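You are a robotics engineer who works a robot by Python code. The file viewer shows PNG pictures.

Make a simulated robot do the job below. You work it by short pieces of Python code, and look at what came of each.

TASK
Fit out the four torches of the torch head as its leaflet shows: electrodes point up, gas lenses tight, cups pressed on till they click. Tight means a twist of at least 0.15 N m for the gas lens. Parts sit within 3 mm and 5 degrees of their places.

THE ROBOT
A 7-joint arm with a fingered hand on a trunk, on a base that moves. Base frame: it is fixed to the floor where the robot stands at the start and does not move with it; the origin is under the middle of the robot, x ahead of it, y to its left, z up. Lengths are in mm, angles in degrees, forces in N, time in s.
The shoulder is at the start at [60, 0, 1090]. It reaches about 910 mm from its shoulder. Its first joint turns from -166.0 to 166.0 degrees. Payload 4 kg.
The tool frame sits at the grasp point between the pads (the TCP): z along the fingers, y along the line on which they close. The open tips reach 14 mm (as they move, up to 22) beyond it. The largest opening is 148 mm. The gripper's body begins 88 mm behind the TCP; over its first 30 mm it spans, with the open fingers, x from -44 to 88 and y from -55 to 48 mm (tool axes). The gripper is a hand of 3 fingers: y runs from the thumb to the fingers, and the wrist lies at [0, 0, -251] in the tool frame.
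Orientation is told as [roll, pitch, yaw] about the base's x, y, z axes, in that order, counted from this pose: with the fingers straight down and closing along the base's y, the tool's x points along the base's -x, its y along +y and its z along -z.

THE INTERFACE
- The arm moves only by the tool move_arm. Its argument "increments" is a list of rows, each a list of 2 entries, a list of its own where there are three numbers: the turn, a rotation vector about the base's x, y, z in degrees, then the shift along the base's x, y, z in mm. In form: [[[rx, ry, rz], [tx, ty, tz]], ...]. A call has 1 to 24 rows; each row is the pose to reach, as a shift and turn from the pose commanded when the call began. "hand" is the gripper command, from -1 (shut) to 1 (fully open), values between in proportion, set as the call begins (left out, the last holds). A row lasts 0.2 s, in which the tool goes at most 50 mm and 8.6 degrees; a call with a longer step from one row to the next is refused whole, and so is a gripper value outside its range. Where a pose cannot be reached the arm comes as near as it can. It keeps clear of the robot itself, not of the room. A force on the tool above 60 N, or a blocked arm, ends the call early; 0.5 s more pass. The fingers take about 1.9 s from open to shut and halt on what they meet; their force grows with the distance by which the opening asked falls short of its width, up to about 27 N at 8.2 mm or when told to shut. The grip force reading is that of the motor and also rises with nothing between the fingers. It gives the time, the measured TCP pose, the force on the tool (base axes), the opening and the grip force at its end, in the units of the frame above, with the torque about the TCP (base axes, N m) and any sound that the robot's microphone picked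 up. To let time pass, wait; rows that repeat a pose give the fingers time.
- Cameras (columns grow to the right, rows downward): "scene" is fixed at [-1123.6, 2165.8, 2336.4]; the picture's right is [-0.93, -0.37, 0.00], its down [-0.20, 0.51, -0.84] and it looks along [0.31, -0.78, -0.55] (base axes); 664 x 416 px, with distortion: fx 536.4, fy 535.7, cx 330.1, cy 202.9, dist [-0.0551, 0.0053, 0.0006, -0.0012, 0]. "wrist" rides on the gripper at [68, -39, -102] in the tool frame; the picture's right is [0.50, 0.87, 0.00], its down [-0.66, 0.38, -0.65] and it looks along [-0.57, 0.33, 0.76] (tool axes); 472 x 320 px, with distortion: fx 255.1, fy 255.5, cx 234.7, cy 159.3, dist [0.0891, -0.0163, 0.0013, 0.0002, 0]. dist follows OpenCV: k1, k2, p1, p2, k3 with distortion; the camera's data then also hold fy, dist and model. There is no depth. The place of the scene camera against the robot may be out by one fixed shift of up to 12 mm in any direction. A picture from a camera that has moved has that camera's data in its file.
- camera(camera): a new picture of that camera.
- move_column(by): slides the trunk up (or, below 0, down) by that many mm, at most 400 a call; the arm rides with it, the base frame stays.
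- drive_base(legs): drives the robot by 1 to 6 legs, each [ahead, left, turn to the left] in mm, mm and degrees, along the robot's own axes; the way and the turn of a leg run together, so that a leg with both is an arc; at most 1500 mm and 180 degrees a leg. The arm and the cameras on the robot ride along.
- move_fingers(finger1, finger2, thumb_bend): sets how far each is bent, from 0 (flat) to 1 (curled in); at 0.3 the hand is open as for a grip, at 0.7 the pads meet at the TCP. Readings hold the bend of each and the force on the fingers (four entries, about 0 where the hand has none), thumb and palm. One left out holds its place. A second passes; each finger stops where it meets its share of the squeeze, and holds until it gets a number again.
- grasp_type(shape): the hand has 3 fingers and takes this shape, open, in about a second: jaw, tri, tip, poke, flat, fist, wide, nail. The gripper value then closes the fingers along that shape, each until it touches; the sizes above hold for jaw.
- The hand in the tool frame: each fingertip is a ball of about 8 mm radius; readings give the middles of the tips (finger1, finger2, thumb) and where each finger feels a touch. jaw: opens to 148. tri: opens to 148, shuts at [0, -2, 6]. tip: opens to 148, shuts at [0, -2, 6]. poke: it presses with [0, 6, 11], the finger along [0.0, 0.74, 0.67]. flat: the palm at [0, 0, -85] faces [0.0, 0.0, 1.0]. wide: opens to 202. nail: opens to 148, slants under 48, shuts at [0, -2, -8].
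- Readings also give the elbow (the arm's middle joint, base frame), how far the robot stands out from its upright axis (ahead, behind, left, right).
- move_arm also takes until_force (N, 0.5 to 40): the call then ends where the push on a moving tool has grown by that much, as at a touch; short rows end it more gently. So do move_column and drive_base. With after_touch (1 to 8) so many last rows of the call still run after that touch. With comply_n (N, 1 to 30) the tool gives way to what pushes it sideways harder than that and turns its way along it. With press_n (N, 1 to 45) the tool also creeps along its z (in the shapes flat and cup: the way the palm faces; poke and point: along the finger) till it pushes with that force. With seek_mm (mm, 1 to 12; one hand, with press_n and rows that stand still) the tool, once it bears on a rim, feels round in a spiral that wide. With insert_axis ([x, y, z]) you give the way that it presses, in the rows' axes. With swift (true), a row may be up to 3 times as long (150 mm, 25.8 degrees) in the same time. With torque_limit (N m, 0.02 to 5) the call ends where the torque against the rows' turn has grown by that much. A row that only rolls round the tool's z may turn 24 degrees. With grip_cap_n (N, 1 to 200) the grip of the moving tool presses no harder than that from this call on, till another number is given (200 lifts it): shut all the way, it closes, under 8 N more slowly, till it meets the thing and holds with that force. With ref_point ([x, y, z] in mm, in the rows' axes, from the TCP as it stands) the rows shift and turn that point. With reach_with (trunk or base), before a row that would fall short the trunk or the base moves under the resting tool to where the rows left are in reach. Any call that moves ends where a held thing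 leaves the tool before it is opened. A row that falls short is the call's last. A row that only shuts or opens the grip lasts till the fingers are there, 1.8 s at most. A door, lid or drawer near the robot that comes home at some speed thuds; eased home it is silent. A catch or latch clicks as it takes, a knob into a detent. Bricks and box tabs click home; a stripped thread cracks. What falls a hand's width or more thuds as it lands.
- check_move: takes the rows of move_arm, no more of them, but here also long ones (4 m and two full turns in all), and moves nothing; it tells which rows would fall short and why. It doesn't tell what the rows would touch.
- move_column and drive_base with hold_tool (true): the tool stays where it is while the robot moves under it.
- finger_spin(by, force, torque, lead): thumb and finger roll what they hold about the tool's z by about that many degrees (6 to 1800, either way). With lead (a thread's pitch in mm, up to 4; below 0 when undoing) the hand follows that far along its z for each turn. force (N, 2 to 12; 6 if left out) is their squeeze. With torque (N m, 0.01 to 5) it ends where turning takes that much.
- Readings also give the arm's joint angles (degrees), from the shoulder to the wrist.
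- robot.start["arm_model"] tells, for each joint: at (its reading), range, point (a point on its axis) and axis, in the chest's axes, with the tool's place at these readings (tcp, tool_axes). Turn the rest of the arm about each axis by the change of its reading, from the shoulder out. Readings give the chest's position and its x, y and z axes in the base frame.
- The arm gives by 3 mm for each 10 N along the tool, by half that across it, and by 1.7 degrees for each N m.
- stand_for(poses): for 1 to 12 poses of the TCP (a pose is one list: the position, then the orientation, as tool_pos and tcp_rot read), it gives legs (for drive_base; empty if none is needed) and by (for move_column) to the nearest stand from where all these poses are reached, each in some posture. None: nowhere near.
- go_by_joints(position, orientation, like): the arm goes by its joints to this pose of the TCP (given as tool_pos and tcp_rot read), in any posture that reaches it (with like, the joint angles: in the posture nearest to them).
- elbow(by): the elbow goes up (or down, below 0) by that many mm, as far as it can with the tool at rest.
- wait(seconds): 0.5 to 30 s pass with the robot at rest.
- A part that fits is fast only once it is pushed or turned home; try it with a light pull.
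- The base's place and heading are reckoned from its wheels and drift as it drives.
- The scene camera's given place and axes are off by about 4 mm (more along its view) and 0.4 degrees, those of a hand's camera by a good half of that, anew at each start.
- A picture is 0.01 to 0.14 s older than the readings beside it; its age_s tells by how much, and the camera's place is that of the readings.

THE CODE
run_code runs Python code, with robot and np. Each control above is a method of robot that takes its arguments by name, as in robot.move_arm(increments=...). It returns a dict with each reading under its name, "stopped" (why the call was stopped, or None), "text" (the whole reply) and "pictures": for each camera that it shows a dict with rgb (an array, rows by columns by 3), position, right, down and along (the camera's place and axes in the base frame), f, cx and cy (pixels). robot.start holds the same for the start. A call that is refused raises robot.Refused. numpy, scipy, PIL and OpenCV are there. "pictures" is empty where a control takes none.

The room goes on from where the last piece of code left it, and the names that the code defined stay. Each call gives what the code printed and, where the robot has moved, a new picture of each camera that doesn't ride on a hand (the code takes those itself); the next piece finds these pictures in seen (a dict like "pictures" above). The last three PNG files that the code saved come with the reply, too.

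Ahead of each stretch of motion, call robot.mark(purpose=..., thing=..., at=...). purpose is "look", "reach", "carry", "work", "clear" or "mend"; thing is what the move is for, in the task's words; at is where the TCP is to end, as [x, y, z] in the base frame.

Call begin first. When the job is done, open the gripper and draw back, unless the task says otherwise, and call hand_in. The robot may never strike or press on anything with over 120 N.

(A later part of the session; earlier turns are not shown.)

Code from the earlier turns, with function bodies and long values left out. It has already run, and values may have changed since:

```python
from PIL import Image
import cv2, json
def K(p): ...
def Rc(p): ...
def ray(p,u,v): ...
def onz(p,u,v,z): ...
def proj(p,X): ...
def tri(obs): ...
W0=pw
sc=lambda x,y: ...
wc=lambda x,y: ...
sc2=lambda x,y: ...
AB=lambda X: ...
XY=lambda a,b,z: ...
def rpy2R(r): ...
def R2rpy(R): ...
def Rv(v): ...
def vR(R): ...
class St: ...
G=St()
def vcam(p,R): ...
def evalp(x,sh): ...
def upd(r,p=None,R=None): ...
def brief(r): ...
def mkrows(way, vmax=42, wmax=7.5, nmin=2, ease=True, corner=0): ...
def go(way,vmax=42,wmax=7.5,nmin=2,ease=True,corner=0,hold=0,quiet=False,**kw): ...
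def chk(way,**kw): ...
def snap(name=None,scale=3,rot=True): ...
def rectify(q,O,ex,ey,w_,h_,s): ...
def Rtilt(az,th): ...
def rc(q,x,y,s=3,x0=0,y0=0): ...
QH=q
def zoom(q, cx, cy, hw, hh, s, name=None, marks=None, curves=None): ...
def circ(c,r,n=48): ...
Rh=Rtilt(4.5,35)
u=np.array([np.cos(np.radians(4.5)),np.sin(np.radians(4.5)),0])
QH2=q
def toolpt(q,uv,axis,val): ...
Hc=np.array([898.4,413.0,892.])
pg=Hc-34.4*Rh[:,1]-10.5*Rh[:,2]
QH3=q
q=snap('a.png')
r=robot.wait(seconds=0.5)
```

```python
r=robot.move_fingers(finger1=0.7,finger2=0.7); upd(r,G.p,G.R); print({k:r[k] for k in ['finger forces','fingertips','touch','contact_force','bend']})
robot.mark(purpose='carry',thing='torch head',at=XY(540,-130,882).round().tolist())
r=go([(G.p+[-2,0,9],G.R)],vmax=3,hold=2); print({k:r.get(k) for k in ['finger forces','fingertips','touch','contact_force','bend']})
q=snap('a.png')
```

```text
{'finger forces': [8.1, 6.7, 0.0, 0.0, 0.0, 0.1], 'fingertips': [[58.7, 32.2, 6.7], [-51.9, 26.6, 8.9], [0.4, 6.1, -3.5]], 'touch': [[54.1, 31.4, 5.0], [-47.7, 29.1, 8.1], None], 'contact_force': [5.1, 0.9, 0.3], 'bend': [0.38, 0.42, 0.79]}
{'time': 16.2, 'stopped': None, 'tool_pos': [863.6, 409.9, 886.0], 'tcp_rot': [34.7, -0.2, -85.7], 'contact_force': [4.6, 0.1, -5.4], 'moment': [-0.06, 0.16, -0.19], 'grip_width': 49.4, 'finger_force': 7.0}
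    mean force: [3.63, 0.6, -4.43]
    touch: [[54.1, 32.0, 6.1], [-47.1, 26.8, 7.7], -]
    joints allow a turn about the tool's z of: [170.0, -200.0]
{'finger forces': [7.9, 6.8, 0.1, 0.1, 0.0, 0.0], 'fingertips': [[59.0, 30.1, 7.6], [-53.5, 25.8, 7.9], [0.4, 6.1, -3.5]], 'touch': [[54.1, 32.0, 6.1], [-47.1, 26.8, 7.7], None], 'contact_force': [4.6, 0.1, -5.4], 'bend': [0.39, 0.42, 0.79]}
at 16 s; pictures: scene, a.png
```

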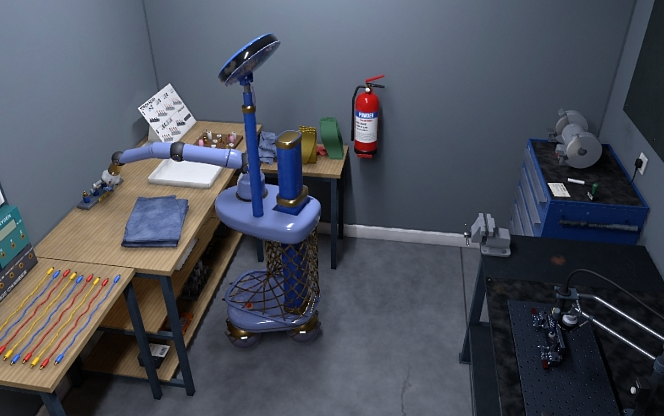

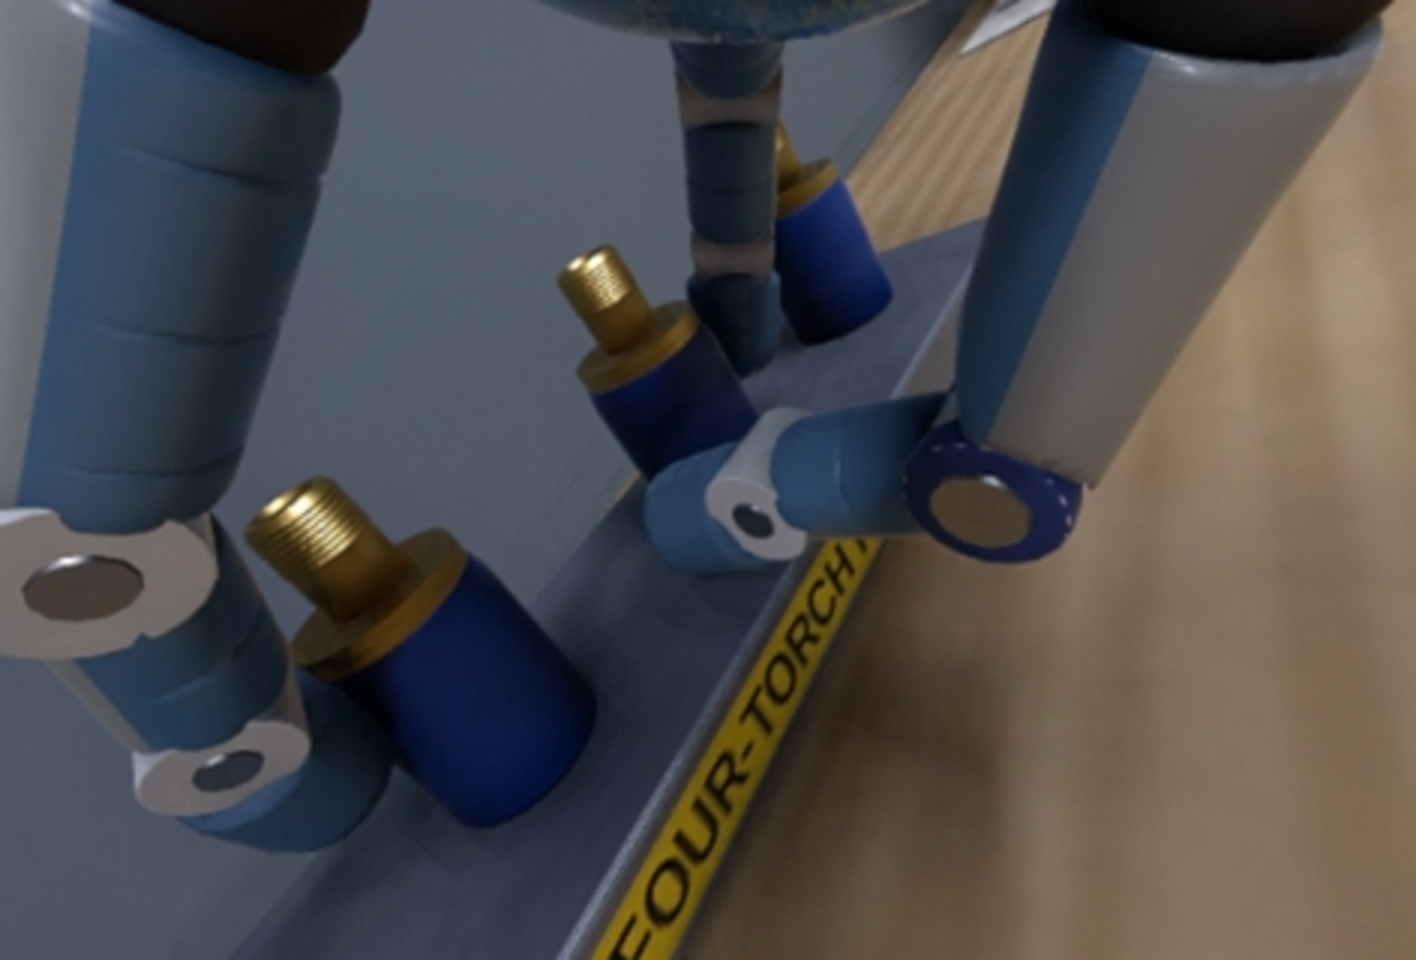

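```python
Hc0=Hc.copy(); pg0=pg.copy()
Hend=XY(825,-60,892)
d=Hend-Hc0; d/=np.linalg.norm(d); print(d)
robot.mark(purpose='work',thing='torch head',at=(pg0+Hend-Hc0).round().tolist())
r=go([(pg0+30*d,Rh)],vmax=4,until_force=24,hold=0); print({k:r.get(k) for k in ['finger forces','fingertips','touch','bend']})
q=snap('a.png')
for X in ([901,375.5,926.5],[895,449.3,926.5]):
    uv=proj(q,X)[0]; print((471.5-uv[0])*3,(319.5-uv[1])*3)
```

```text
[-0.3 -1.   0. ]
{'time': 18.2, 'stopped': 'stopped in row 8: the held thing left the tool; the commanded pose is now the measured one', 'tool_pos': [856.6, 398.0, 885.9], 'tcp_rot': [35.3, -0.3, -83.9], 'contact_force': [-5.1, 5.9, 1.1], 'moment': [0.0, -0.09, 0.37], 'grip_width': 49.4, 'finger_force': 4.9}
    touch: [[57.7, 27.2, 9.7], [-31.3, 21.4, 15.7], -]
    joints allow a turn about the tool's z of: [180.0, -200.0]
    stopped in row 8: the held thing left the tool; the commanded pose is now the measured one
{'finger forces': [8.3, 1.2, 0.1, 0.0, 0.0, 0.1], 'fingertips': [[60.1, 25.3, 6.3], [-33.5, 17.4, 5.5], [0.4, 6.1, -3.5]], 'touch': [[57.7, 27.2, 9.7], [-31.3, 21.4, 15.7], None], 'bend': [0.39, 0.54, 0.83]}
532.4840244302967 295.525608066485
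200.0958780140844 555.7873236916073
at 18 s; pictures: scene, a.png
```

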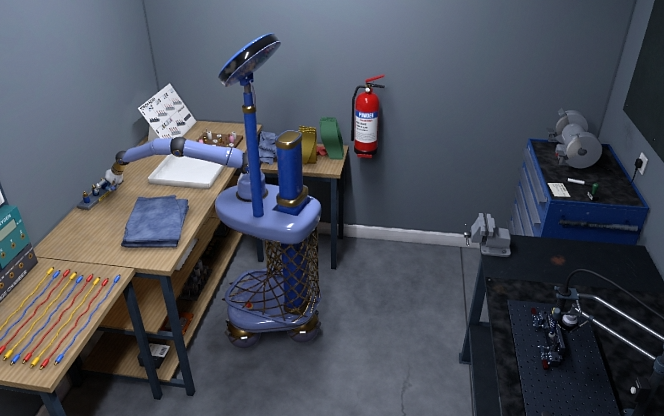

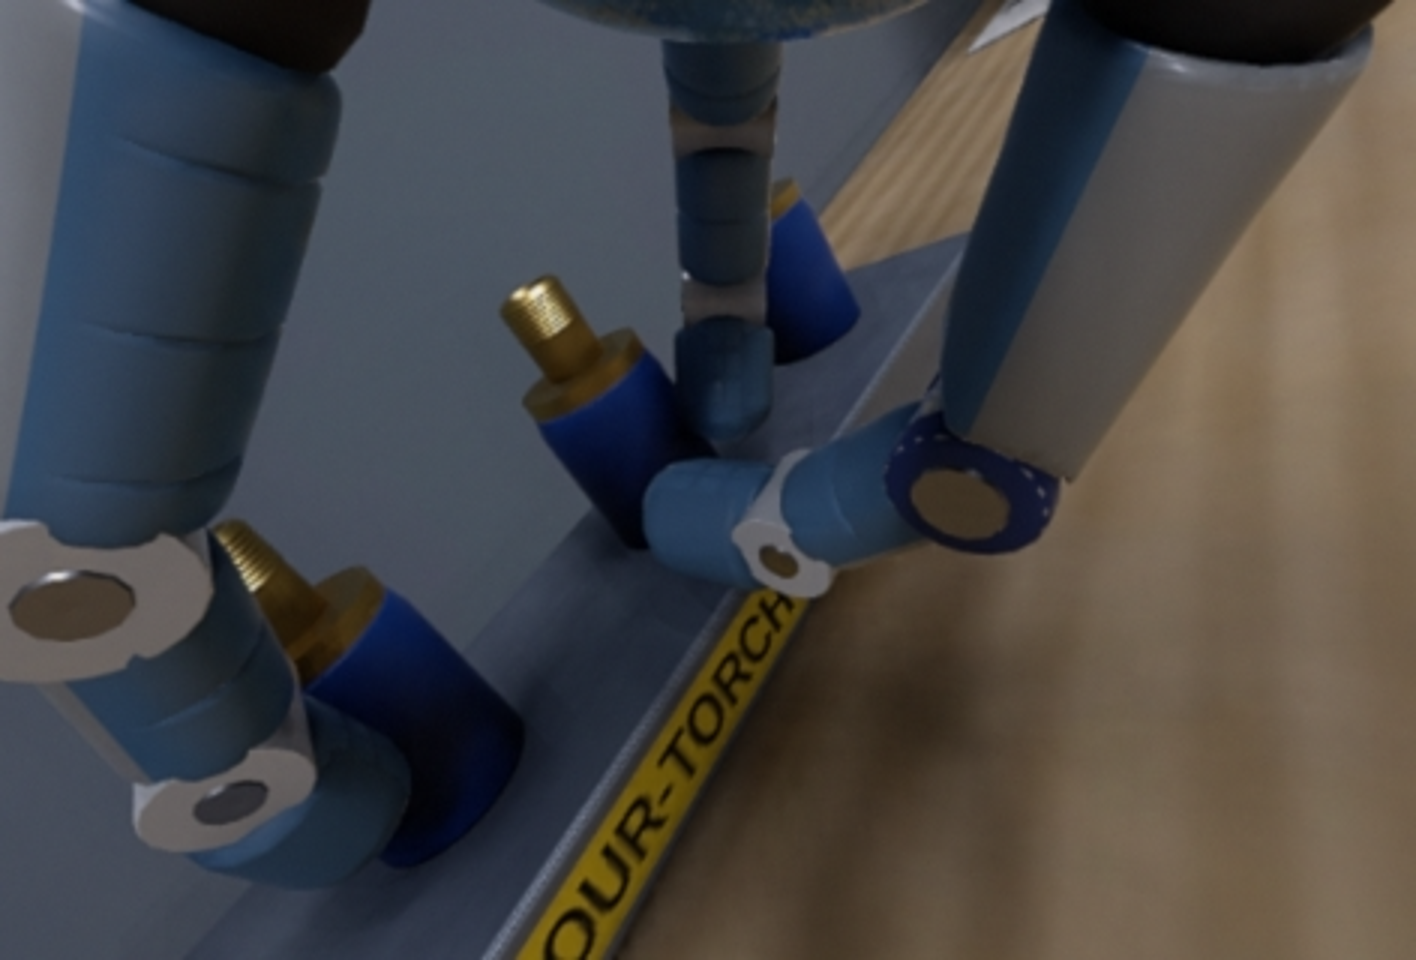

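```python
S1=seen['scene']
def szoom(p,box,s,name,curves=()):
    a=np.array(Image.fromarray(p['rgb']).crop(box).resize(((box[2]-box[0])*s,(box[3]-box[1])*s),Image.BICUBIC))
    for c,col in curves:
        uv=proj(p,c); uv=(uv-box[:2]+.5)*s-.5
        cv2.polylines(a,[(uv*16).astype(np.int32)],False,col,1,cv2.LINE_AA,4)
    Image.fromarray(a).save(name)
bx,by=39.6,205.8
cs=[(np.array([XY(340,b,848) for b in (-600,0,600)]),(255,0,0))]
for z,col in ((912,(0,255,0)),(815,(255,255,0))):
    cs.append((circ([bx+60,by,z],175),col))
cs.append((np.array([[bx+60,by,z] for z in (912,1090)]),(0,255,255)))
szoom(S1,(150,150,350,360),6,'a.png',cs)
szoom(S1,(110,200,270,410),6,'b.png')
for P in ([885,411,875,0,0,0],[885,411,875,10,0,-85],[885,411,875,15,0,-85],[885,411,875,20,0,-85],[885,411,875,25,0,-85],[885,411,875,30,0,-85],[907,303,890,0,0,0]):
    r=robot.stand_for(poses=[P]); print(P,r['text'].replace('\n',' '))
```

```text
[885, 411, 875, 0, 0, 0] legs: None by: None
[885, 411, 875, 10, 0, -85] legs: None by: None
[885, 411, 875, 15, 0, -85] legs: None by: None
[885, 411, 875, 20, 0, -85] legs: None by: None
[885, 411, 875, 25, 0, -85] legs: [[150.0, -75.0, 0.0], [0.0, 0.0, 15.0]] by: -200.0
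[885, 411, 875, 30, 0, -85] legs: [[150.0, -75.0, 0.0]] by: -200.0
[907, 303, 890, 0, 0, 0] legs: None by: None
at 18 s; pictures: scene, a.png, b.png
```

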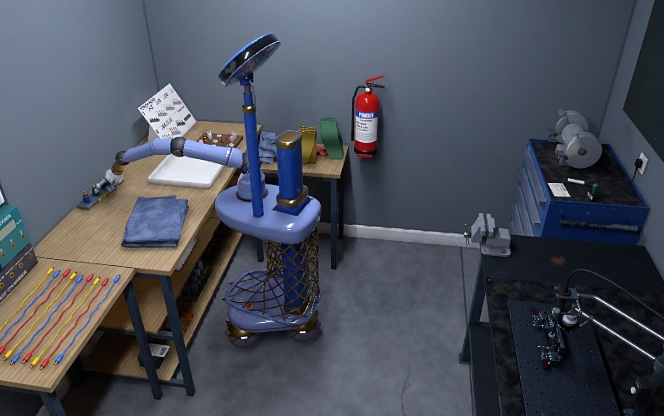

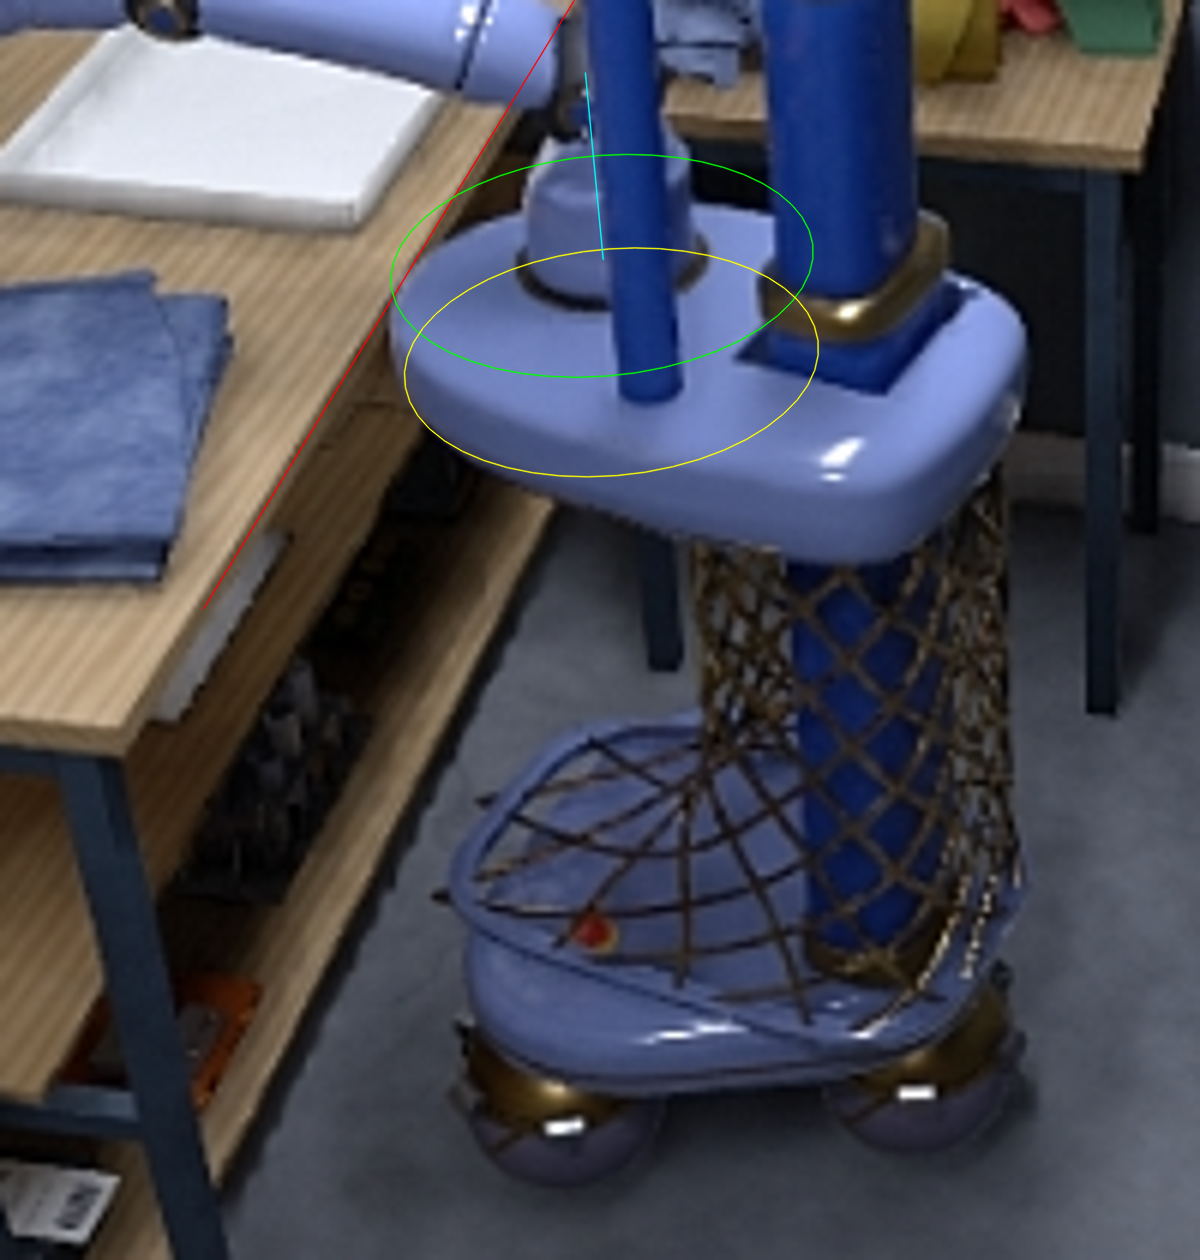

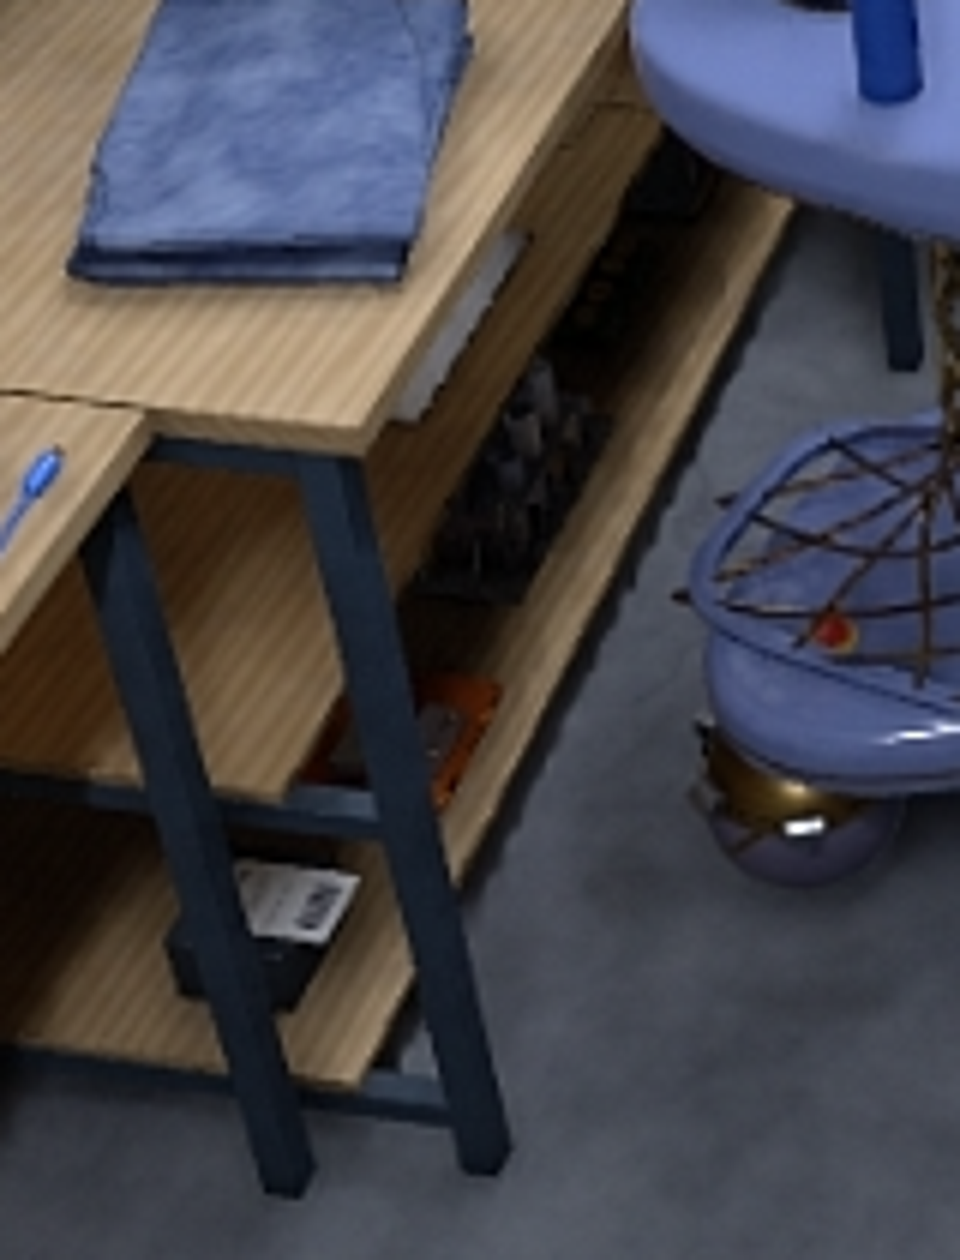

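```python
robot.mark(purpose='mend',thing='torch head',at=[800,330,935])
go([(G.p-24*u+[0,3,14],G.R)],vmax=14,quiet=True)
Rh2=Rtilt(4.5,14)
go([(np.array([790,300,935.]),Rh2)],hand=0.0,vmax=25)
print(G.last['fingertips'],G.last['bend'])
r=robot.move_column(by=65); upd(r); print(r['text'])
q=snap('b.png')
S2=robot.camera(camera='scene')['pictures']['scene']
cs=[(np.array([XY(340,b,848) for b in (-600,0,600)]),(255,0,0))]
for z,col in ((965,(0,255,0)),(875,(255,255,0))):
    cs.append((circ([bx+60,by,z],175),col))
szoom(S2,(170,130,340,270),7,'a.png',cs)
for P in ([885,411,875,15,0,-85],[885,411,875,20,0,-85],[885,411,875,25,0,-85],[885,411,875,30,0,-85],[907,303,890,12,0,-85],[907,303,890,20,0,-85]):
    r=robot.stand_for(poses=[P]); print(P,r['text'].replace('\n',' '))
```

```text
{'time': 21.0, 'stopped': None, 'tool_pos': [790.4, 296.9, 933.1], 'tcp_rot': [14.0, -0.6, -85.8], 'contact_force': [-0.3, 0.2, 0.9], 'moment': [-0.03, 0.05, 0.0], 'grip_width': 73.9, 'finger_force': 0.0}
    joints allow a turn about the tool's z of: [180.0, -190.0]
[[39.0, 23.0, 6.4], [-38.8, 21.4, 6.3], [-0.5, -45.2, 6.1]] [0.5, 0.5, 0.5]
time: 22.3
tool_pos: [790.3, 296.5, 996.8]
tcp_rot: [13.9, -0.6, -85.9]
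contact_force: [-0.4, -0.2, -0.8]
moment: [0.04, -0.06, 0.01]
grip_width: 73.9
finger_force: 0.1
shape: jaw
bend: [0.5, 0.5, 0.5]
finger forces: [0.1, 0.1, 0.0, 0.0, 0.0, 0.0]
fingertips: [[39.0, 23.0, 6.4], [-38.8, 21.4, 6.3], [-0.5, -45.2, 6.1]]
joint angles: [-13.5, 62.4, -13.7, 41.9, 12.0, 62.7, -0.3]
elbow: [410.7, 268.0, 1282.5]
trunk travel left (down, up): [-590.0, 0.0]
robot x, y, heading: [40.6, 205.2, -0.3]
stands out: [793.0, 321.0, 328.0, 315.0]
chest position: [39.5, 204.6, 1155.1]
chest axes: [[1.0, -0.0087, -0.0002], [0.0087, 1.0, -0.0001], [0.0002, 0.0001, 1.0]]
[885, 411, 875, 15, 0, -85] legs: None by: None
[885, 411, 875, 20, 0, -85] legs: [[150.0, -75.0, 0.0]] by: 0.0
[885, 411, 875, 25, 0, -85] legs: [[150.0, -75.0, 0.0]] by: 0.0
[885, 411, 875, 30, 0, -85] legs: [[150.0, -75.0, 0.0]] by: 0.0
[907, 303, 890, 12, 0, -85] legs: [[150.0, -75.0, 0.0]] by: 0.0
[907, 303, 890, 20, 0, -85] legs: [[150.0, -75.0, 0.0]] by: 0.0
at 22 s; pictures: scene, b.png, a.png
```

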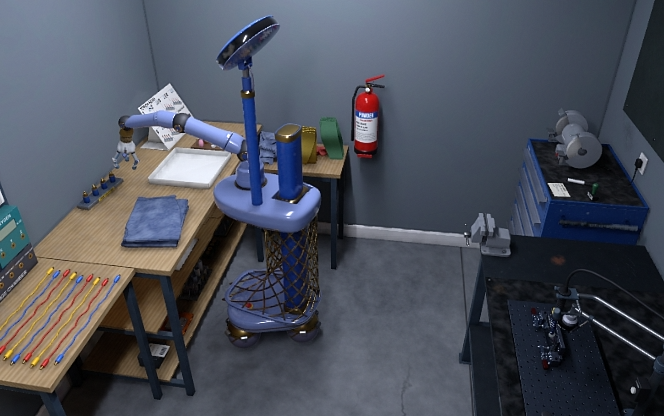

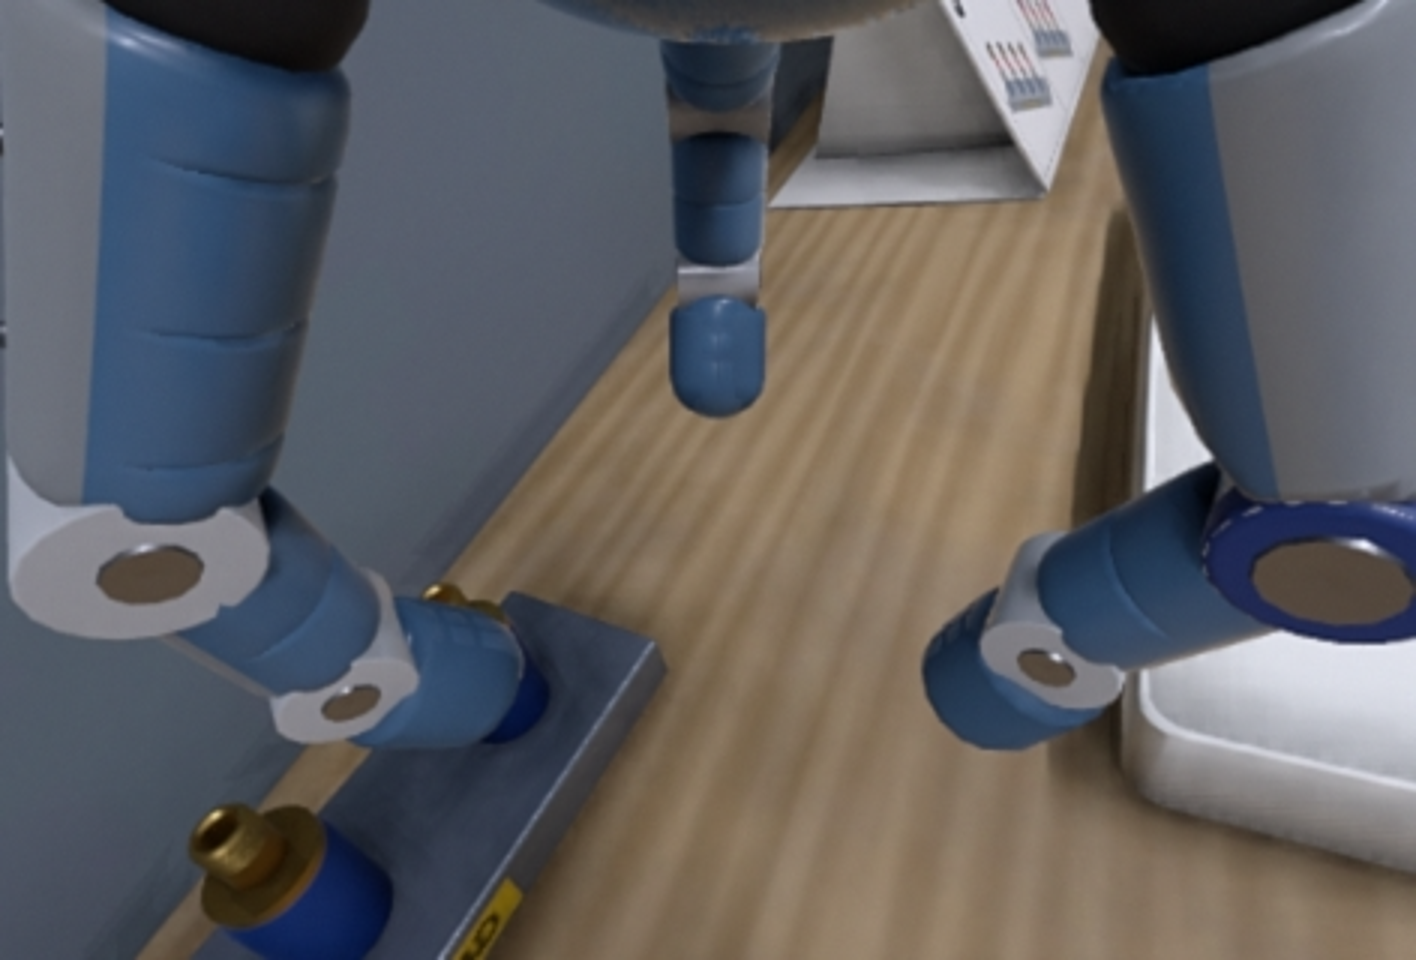

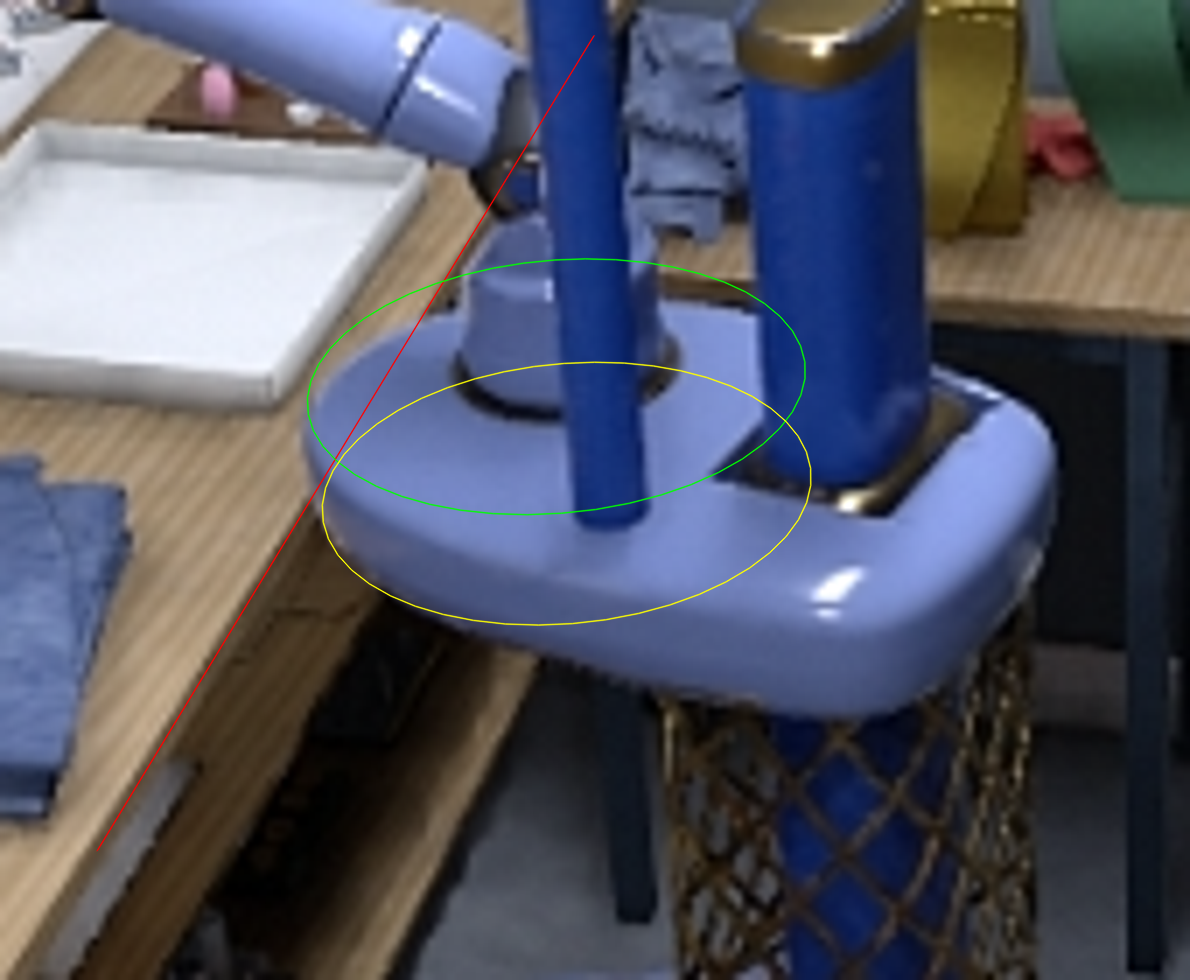

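```python
QA=q
for n,px,z in [('wall',(440,580),848),('wall',(675,287),848),('wall',(140,958),848),('leaflet foot',(768,207),848),('leaflet foot',(1047,196),848),('tray bl',(1125,775),848),('tray bl top',(1150,715),879),('plate c',(655,642),866),('plate c',(513,591),866),('t2',(213,828),926.5)]:
    X=onz(*rc(q,*px),z); print(n,X,AB(X))
print(*tri([rc(QA,213,828),rc(QH,598,566),rc(QH2,600,352),rc(QH3,570,234)]))
print(*tri([rc(QA,655,642),rc(QH,904,466)]),*tri([rc(QA,666,668),rc(QH,922,497)]))
```

```text
wall [1001.3  270.8  848. ] [1036.9   30.5  848. ]
wall [1056.1   12.7  848. ] [1030.1 -233.3  848. ]
wall [965.1 421.5 848. ] [1036.7  185.5  848. ]
leaflet foot [1055.3 -107.4  848. ] [1001.4 -350.   848. ]
leaflet foot [ 866.  -144.5  848. ] [ 808.7 -342.   848. ]
tray bl [726.7 225.2 848. ] [759.1  50.  848. ]
tray bl top [724.8 223.1 879. ] [756.8  48.4 879. ]
plate c [873.8 261.4 866. ] [910.7  50.9 866. ]
plate c [944.5 267.9 866. ] [981.   40.9 866. ]
t2 [899.  379.8 926.5] [962.7 160.3 926.5]
[896.2 378.8 928.3] [1.0, 0.6, 0.5, 0.7]
[871.9 263.4 870. ] [0.7, 0.7] [871.4 263.2 853.9] [0.4, 0.4]
at 22 s; pictures: none, as the robot has not moved
```

```python
robot.mark(purpose='reach',thing='torch head',at=[900,307,896])
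r=robot.drive_base(legs=[[106,16,0]]); upd(r); print(r['text'])
q=snap('b.png')
S2=robot.camera(camera='scene')['pictures']['scene']
szoom(S2,(140,130,310,270),7,'a.png')
```

```text
time: 23.9
tool_pos: [898.8, 310.8, 998.1]
tcp_rot: [13.9, -0.6, -85.9]
contact_force: [-0.1, 0.0, -0.2]
moment: [0.0, 0.0, -0.01]
grip_width: 73.9
finger_force: 0.0
shape: jaw
bend: [0.5, 0.5, 0.5]
finger forces: [0.0, 0.1, 0.0, 0.1, 0.1, 0.1]
fingertips: [[39.0, 23.0, 6.4], [-38.8, 21.4, 6.3], [-0.5, -45.2, 6.1]]
joint angles: [-13.5, 62.3, -13.7, 41.8, 12.0, 62.8, -0.3]
elbow: [517.5, 279.5, 1281.9]
trunk travel left (down, up): [-590.0, 0.0]
robot x, y, heading: [148.5, 218.2, -0.7]
stands out: [793.0, 343.0, 327.0, 323.0]
chest position: [148.2, 219.3, 1155.7]
chest axes: [[1.0, -0.01, 0.0002], [0.01, 1.0, 0.0], [-0.0002, 0.0, 1.0]]
at 24 s; pictures: scene, b.png, a.png
```

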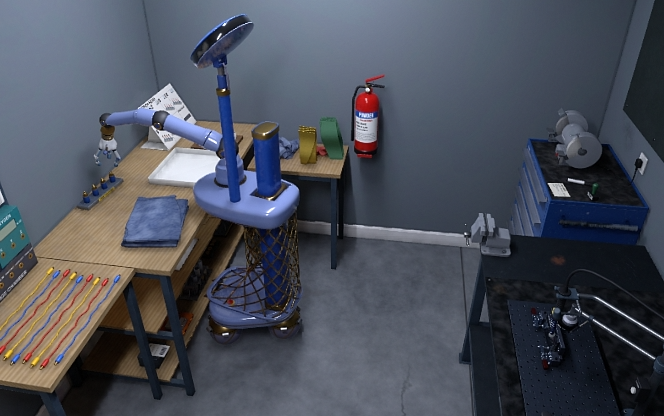

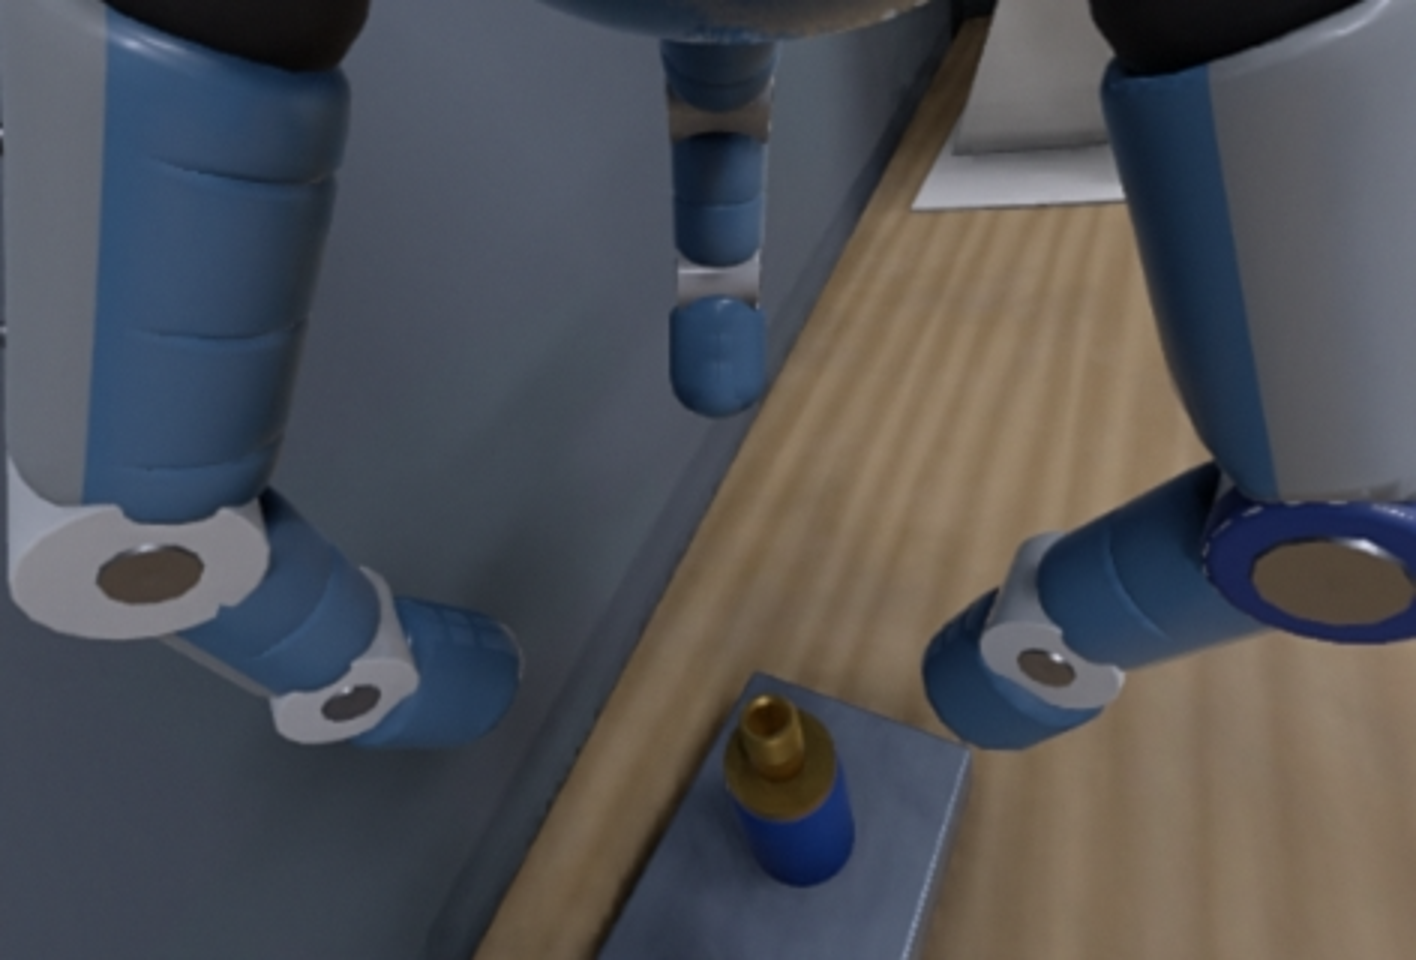

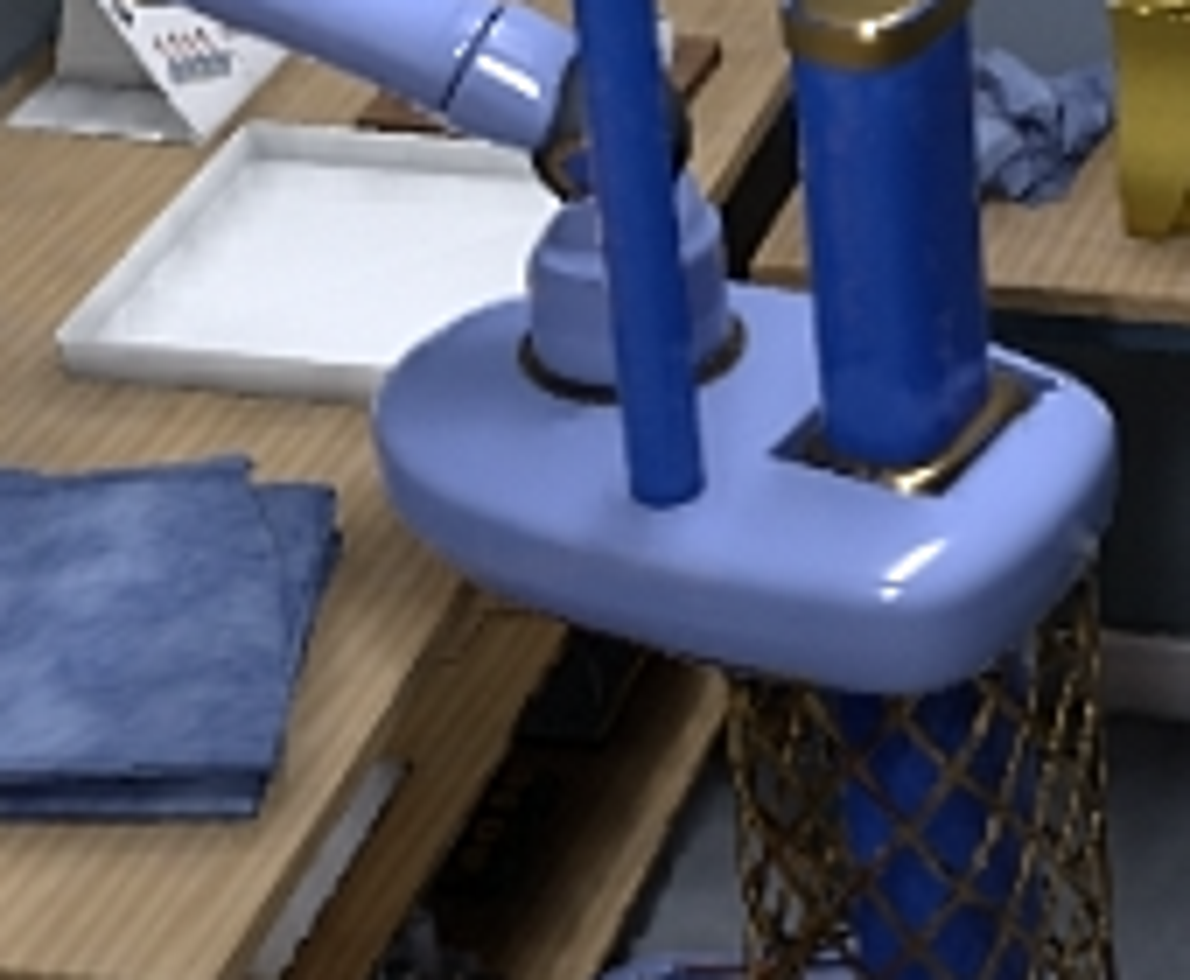

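```python
QB=q
t1=onz(*rc(q,768,714),928); print(t1, onz(*rc(q,757,673),869),onz(*rc(q,968,750),869))
print(*tri([rc(QA,655,642),rc(QB,968,750)]),*tri([rc(QA,513,591),rc(QB,757,673)]))
Rh2=Rtilt(4.5,13)
pg=np.array([t1[0],t1[1],890.])-6*Rh2[:,2]
chk([(pg,Rh2)])
zoom(q,215,60,50,55,10,'a.png',curves=[circ(t1,7),circ(t1-[0,0,21],15),circ(t1-[0,0,59],15)]);
```

```text
[903.4 307.5 928. ] [941.5 270.7 869. ] [872.9 264.1 869. ]
[873.6 262.  866. ] [0.6, 0.6] [942.3 269.4 867.8] [0.7, 0.7]
every row is in reach
fingertips at the last pose, as now bent (base frame): [[924.0, 348.0, 895.0], [929.0, 271.0, 895.0], [861.0, 304.0, 880.0]]
at 24 s; pictures: scene, a.png
```

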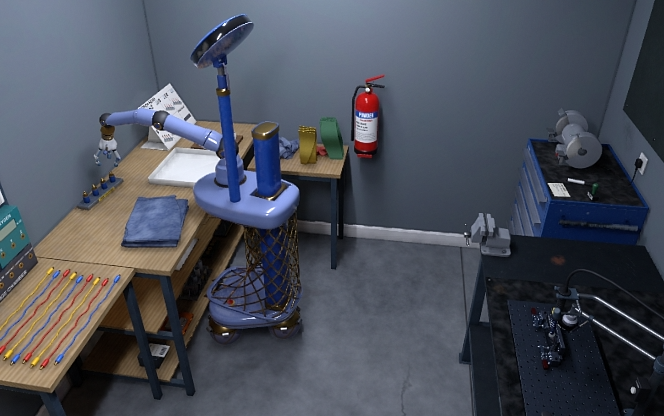

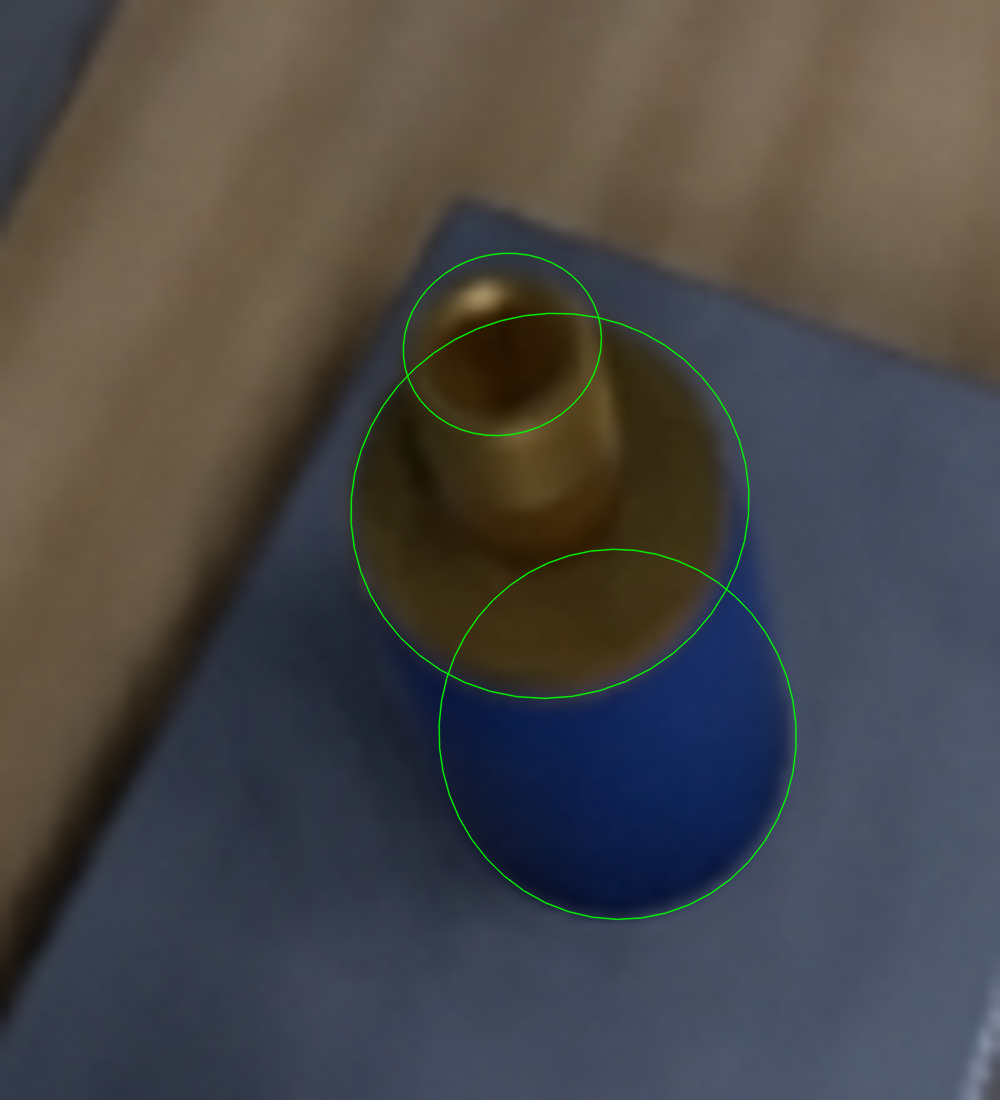

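```python
go([(pg,Rh2)],hand=-0.25,vmax=25)
r=go([(pg,Rh2)],hand=-1,nmin=1,ease=False,hold=2); print({k:r.get(k) for k in ['finger forces','fingertips','touch','bend']})
q=snap('a.png')
```

```text
{'time': 25.4, 'stopped': None, 'tool_pos': [904.1, 306.2, 895.8], 'tcp_rot': [13.0, -0.2, -85.6], 'contact_force': [0.8, -0.3, -0.6], 'moment': [-0.01, 0.02, 0.03], 'grip_width': 56.0, 'finger_force': 0.0}
    joints allow a turn about the tool's z of: [180.0, -180.0]
{'time': 27.3, 'stopped': None, 'tool_pos': [903.5, 306.4, 896.8], 'tcp_rot': [12.9, 0.2, -85.6], 'contact_force': [1.5, -0.5, -0.6], 'moment': [0.0, 0.04, 0.02], 'grip_width': 27.4, 'finger_force': 19.2}
    mean force: [0.0, -0.09, 0.16]
    touch: [[14.2, 8.4, 5.4], [-11.9, 8.5, 5.0], [0.4, -14.5, 6.5]]
    joints allow a turn about the tool's z of: [180.0, -180.0]
{'finger forces': [16.8, 15.4, 0.1, 0.0, 15.4, 0.0], 'fingertips': [[17.5, 11.2, 4.7], [-17.3, 10.6, 4.8], [0.4, -20.3, 4.7]], 'touch': [[14.2, 8.4, 5.4], [-11.9, 8.5, 5.0], [0.4, -14.5, 6.5]], 'bend': [0.63, 0.64, 0.63]}
at 27 s; pictures: scene, a.png
```

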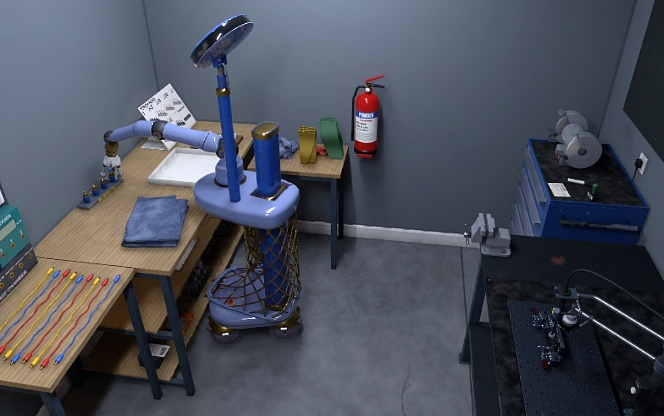

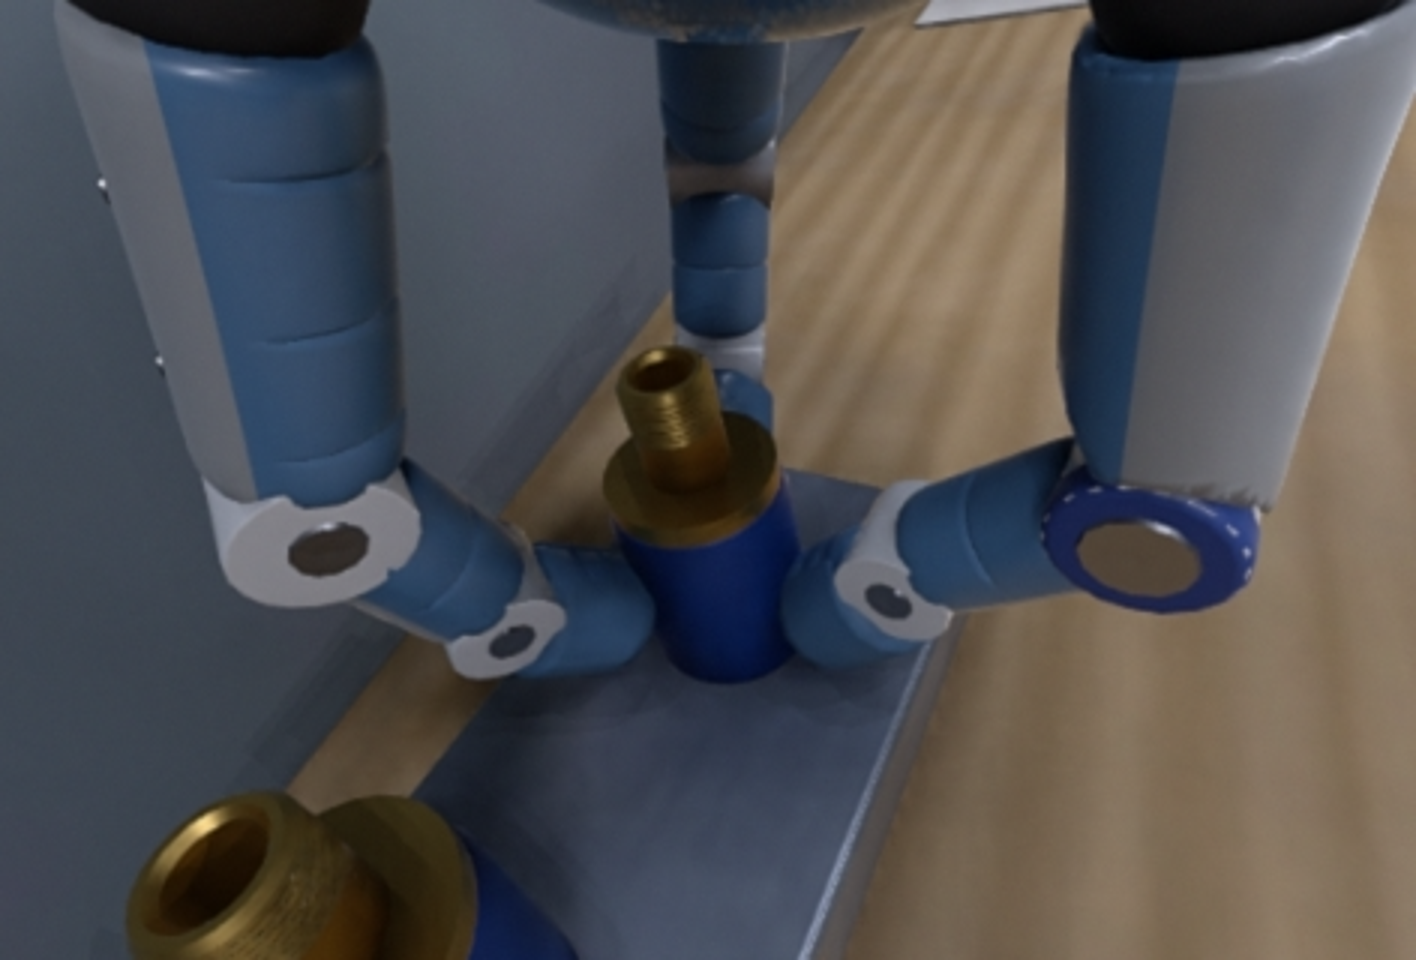

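```python
robot.mark(purpose='carry',thing='torch head',at=[820,150,900])
p_grip=G.p.copy()
r=go([(G.p+[0,0,12],G.R)],vmax=2.5,until_force=22,hold=2); print({k:r.get(k) for k in ['finger forces','fingertips','touch','bend']})
q=snap('a.png')
```

```text
{'time': 29.1, 'stopped': None, 'tool_pos': [903.2, 307.0, 897.3], 'tcp_rot': [12.4, 0.1, -85.7], 'contact_force': [1.8, -2.5, -20.1], 'moment': [-0.08, 0.06, -0.02], 'grip_width': 26.6, 'finger_force': 27.0}
    mean force: [1.31, -1.9, -21.16]
    touch: [[13.4, 6.5, 4.5], [-10.9, 6.7, 5.2], [-0.6, -15.9, 5.8]]
    joints allow a turn about the tool's z of: [180.0, -180.0]
{'finger forces': [22.1, 21.0, 0.0, 0.0, 22.5, 0.1], 'fingertips': [[17.2, 9.6, 4.3], [-17.3, 7.7, 4.9], [0.4, -20.3, 4.7]], 'touch': [[13.4, 6.5, 4.5], [-10.9, 6.7, 5.2], [-0.6, -15.9, 5.8]], 'bend': [0.64, 0.64, 0.63]}
at 29 s; pictures: scene, a.png
```

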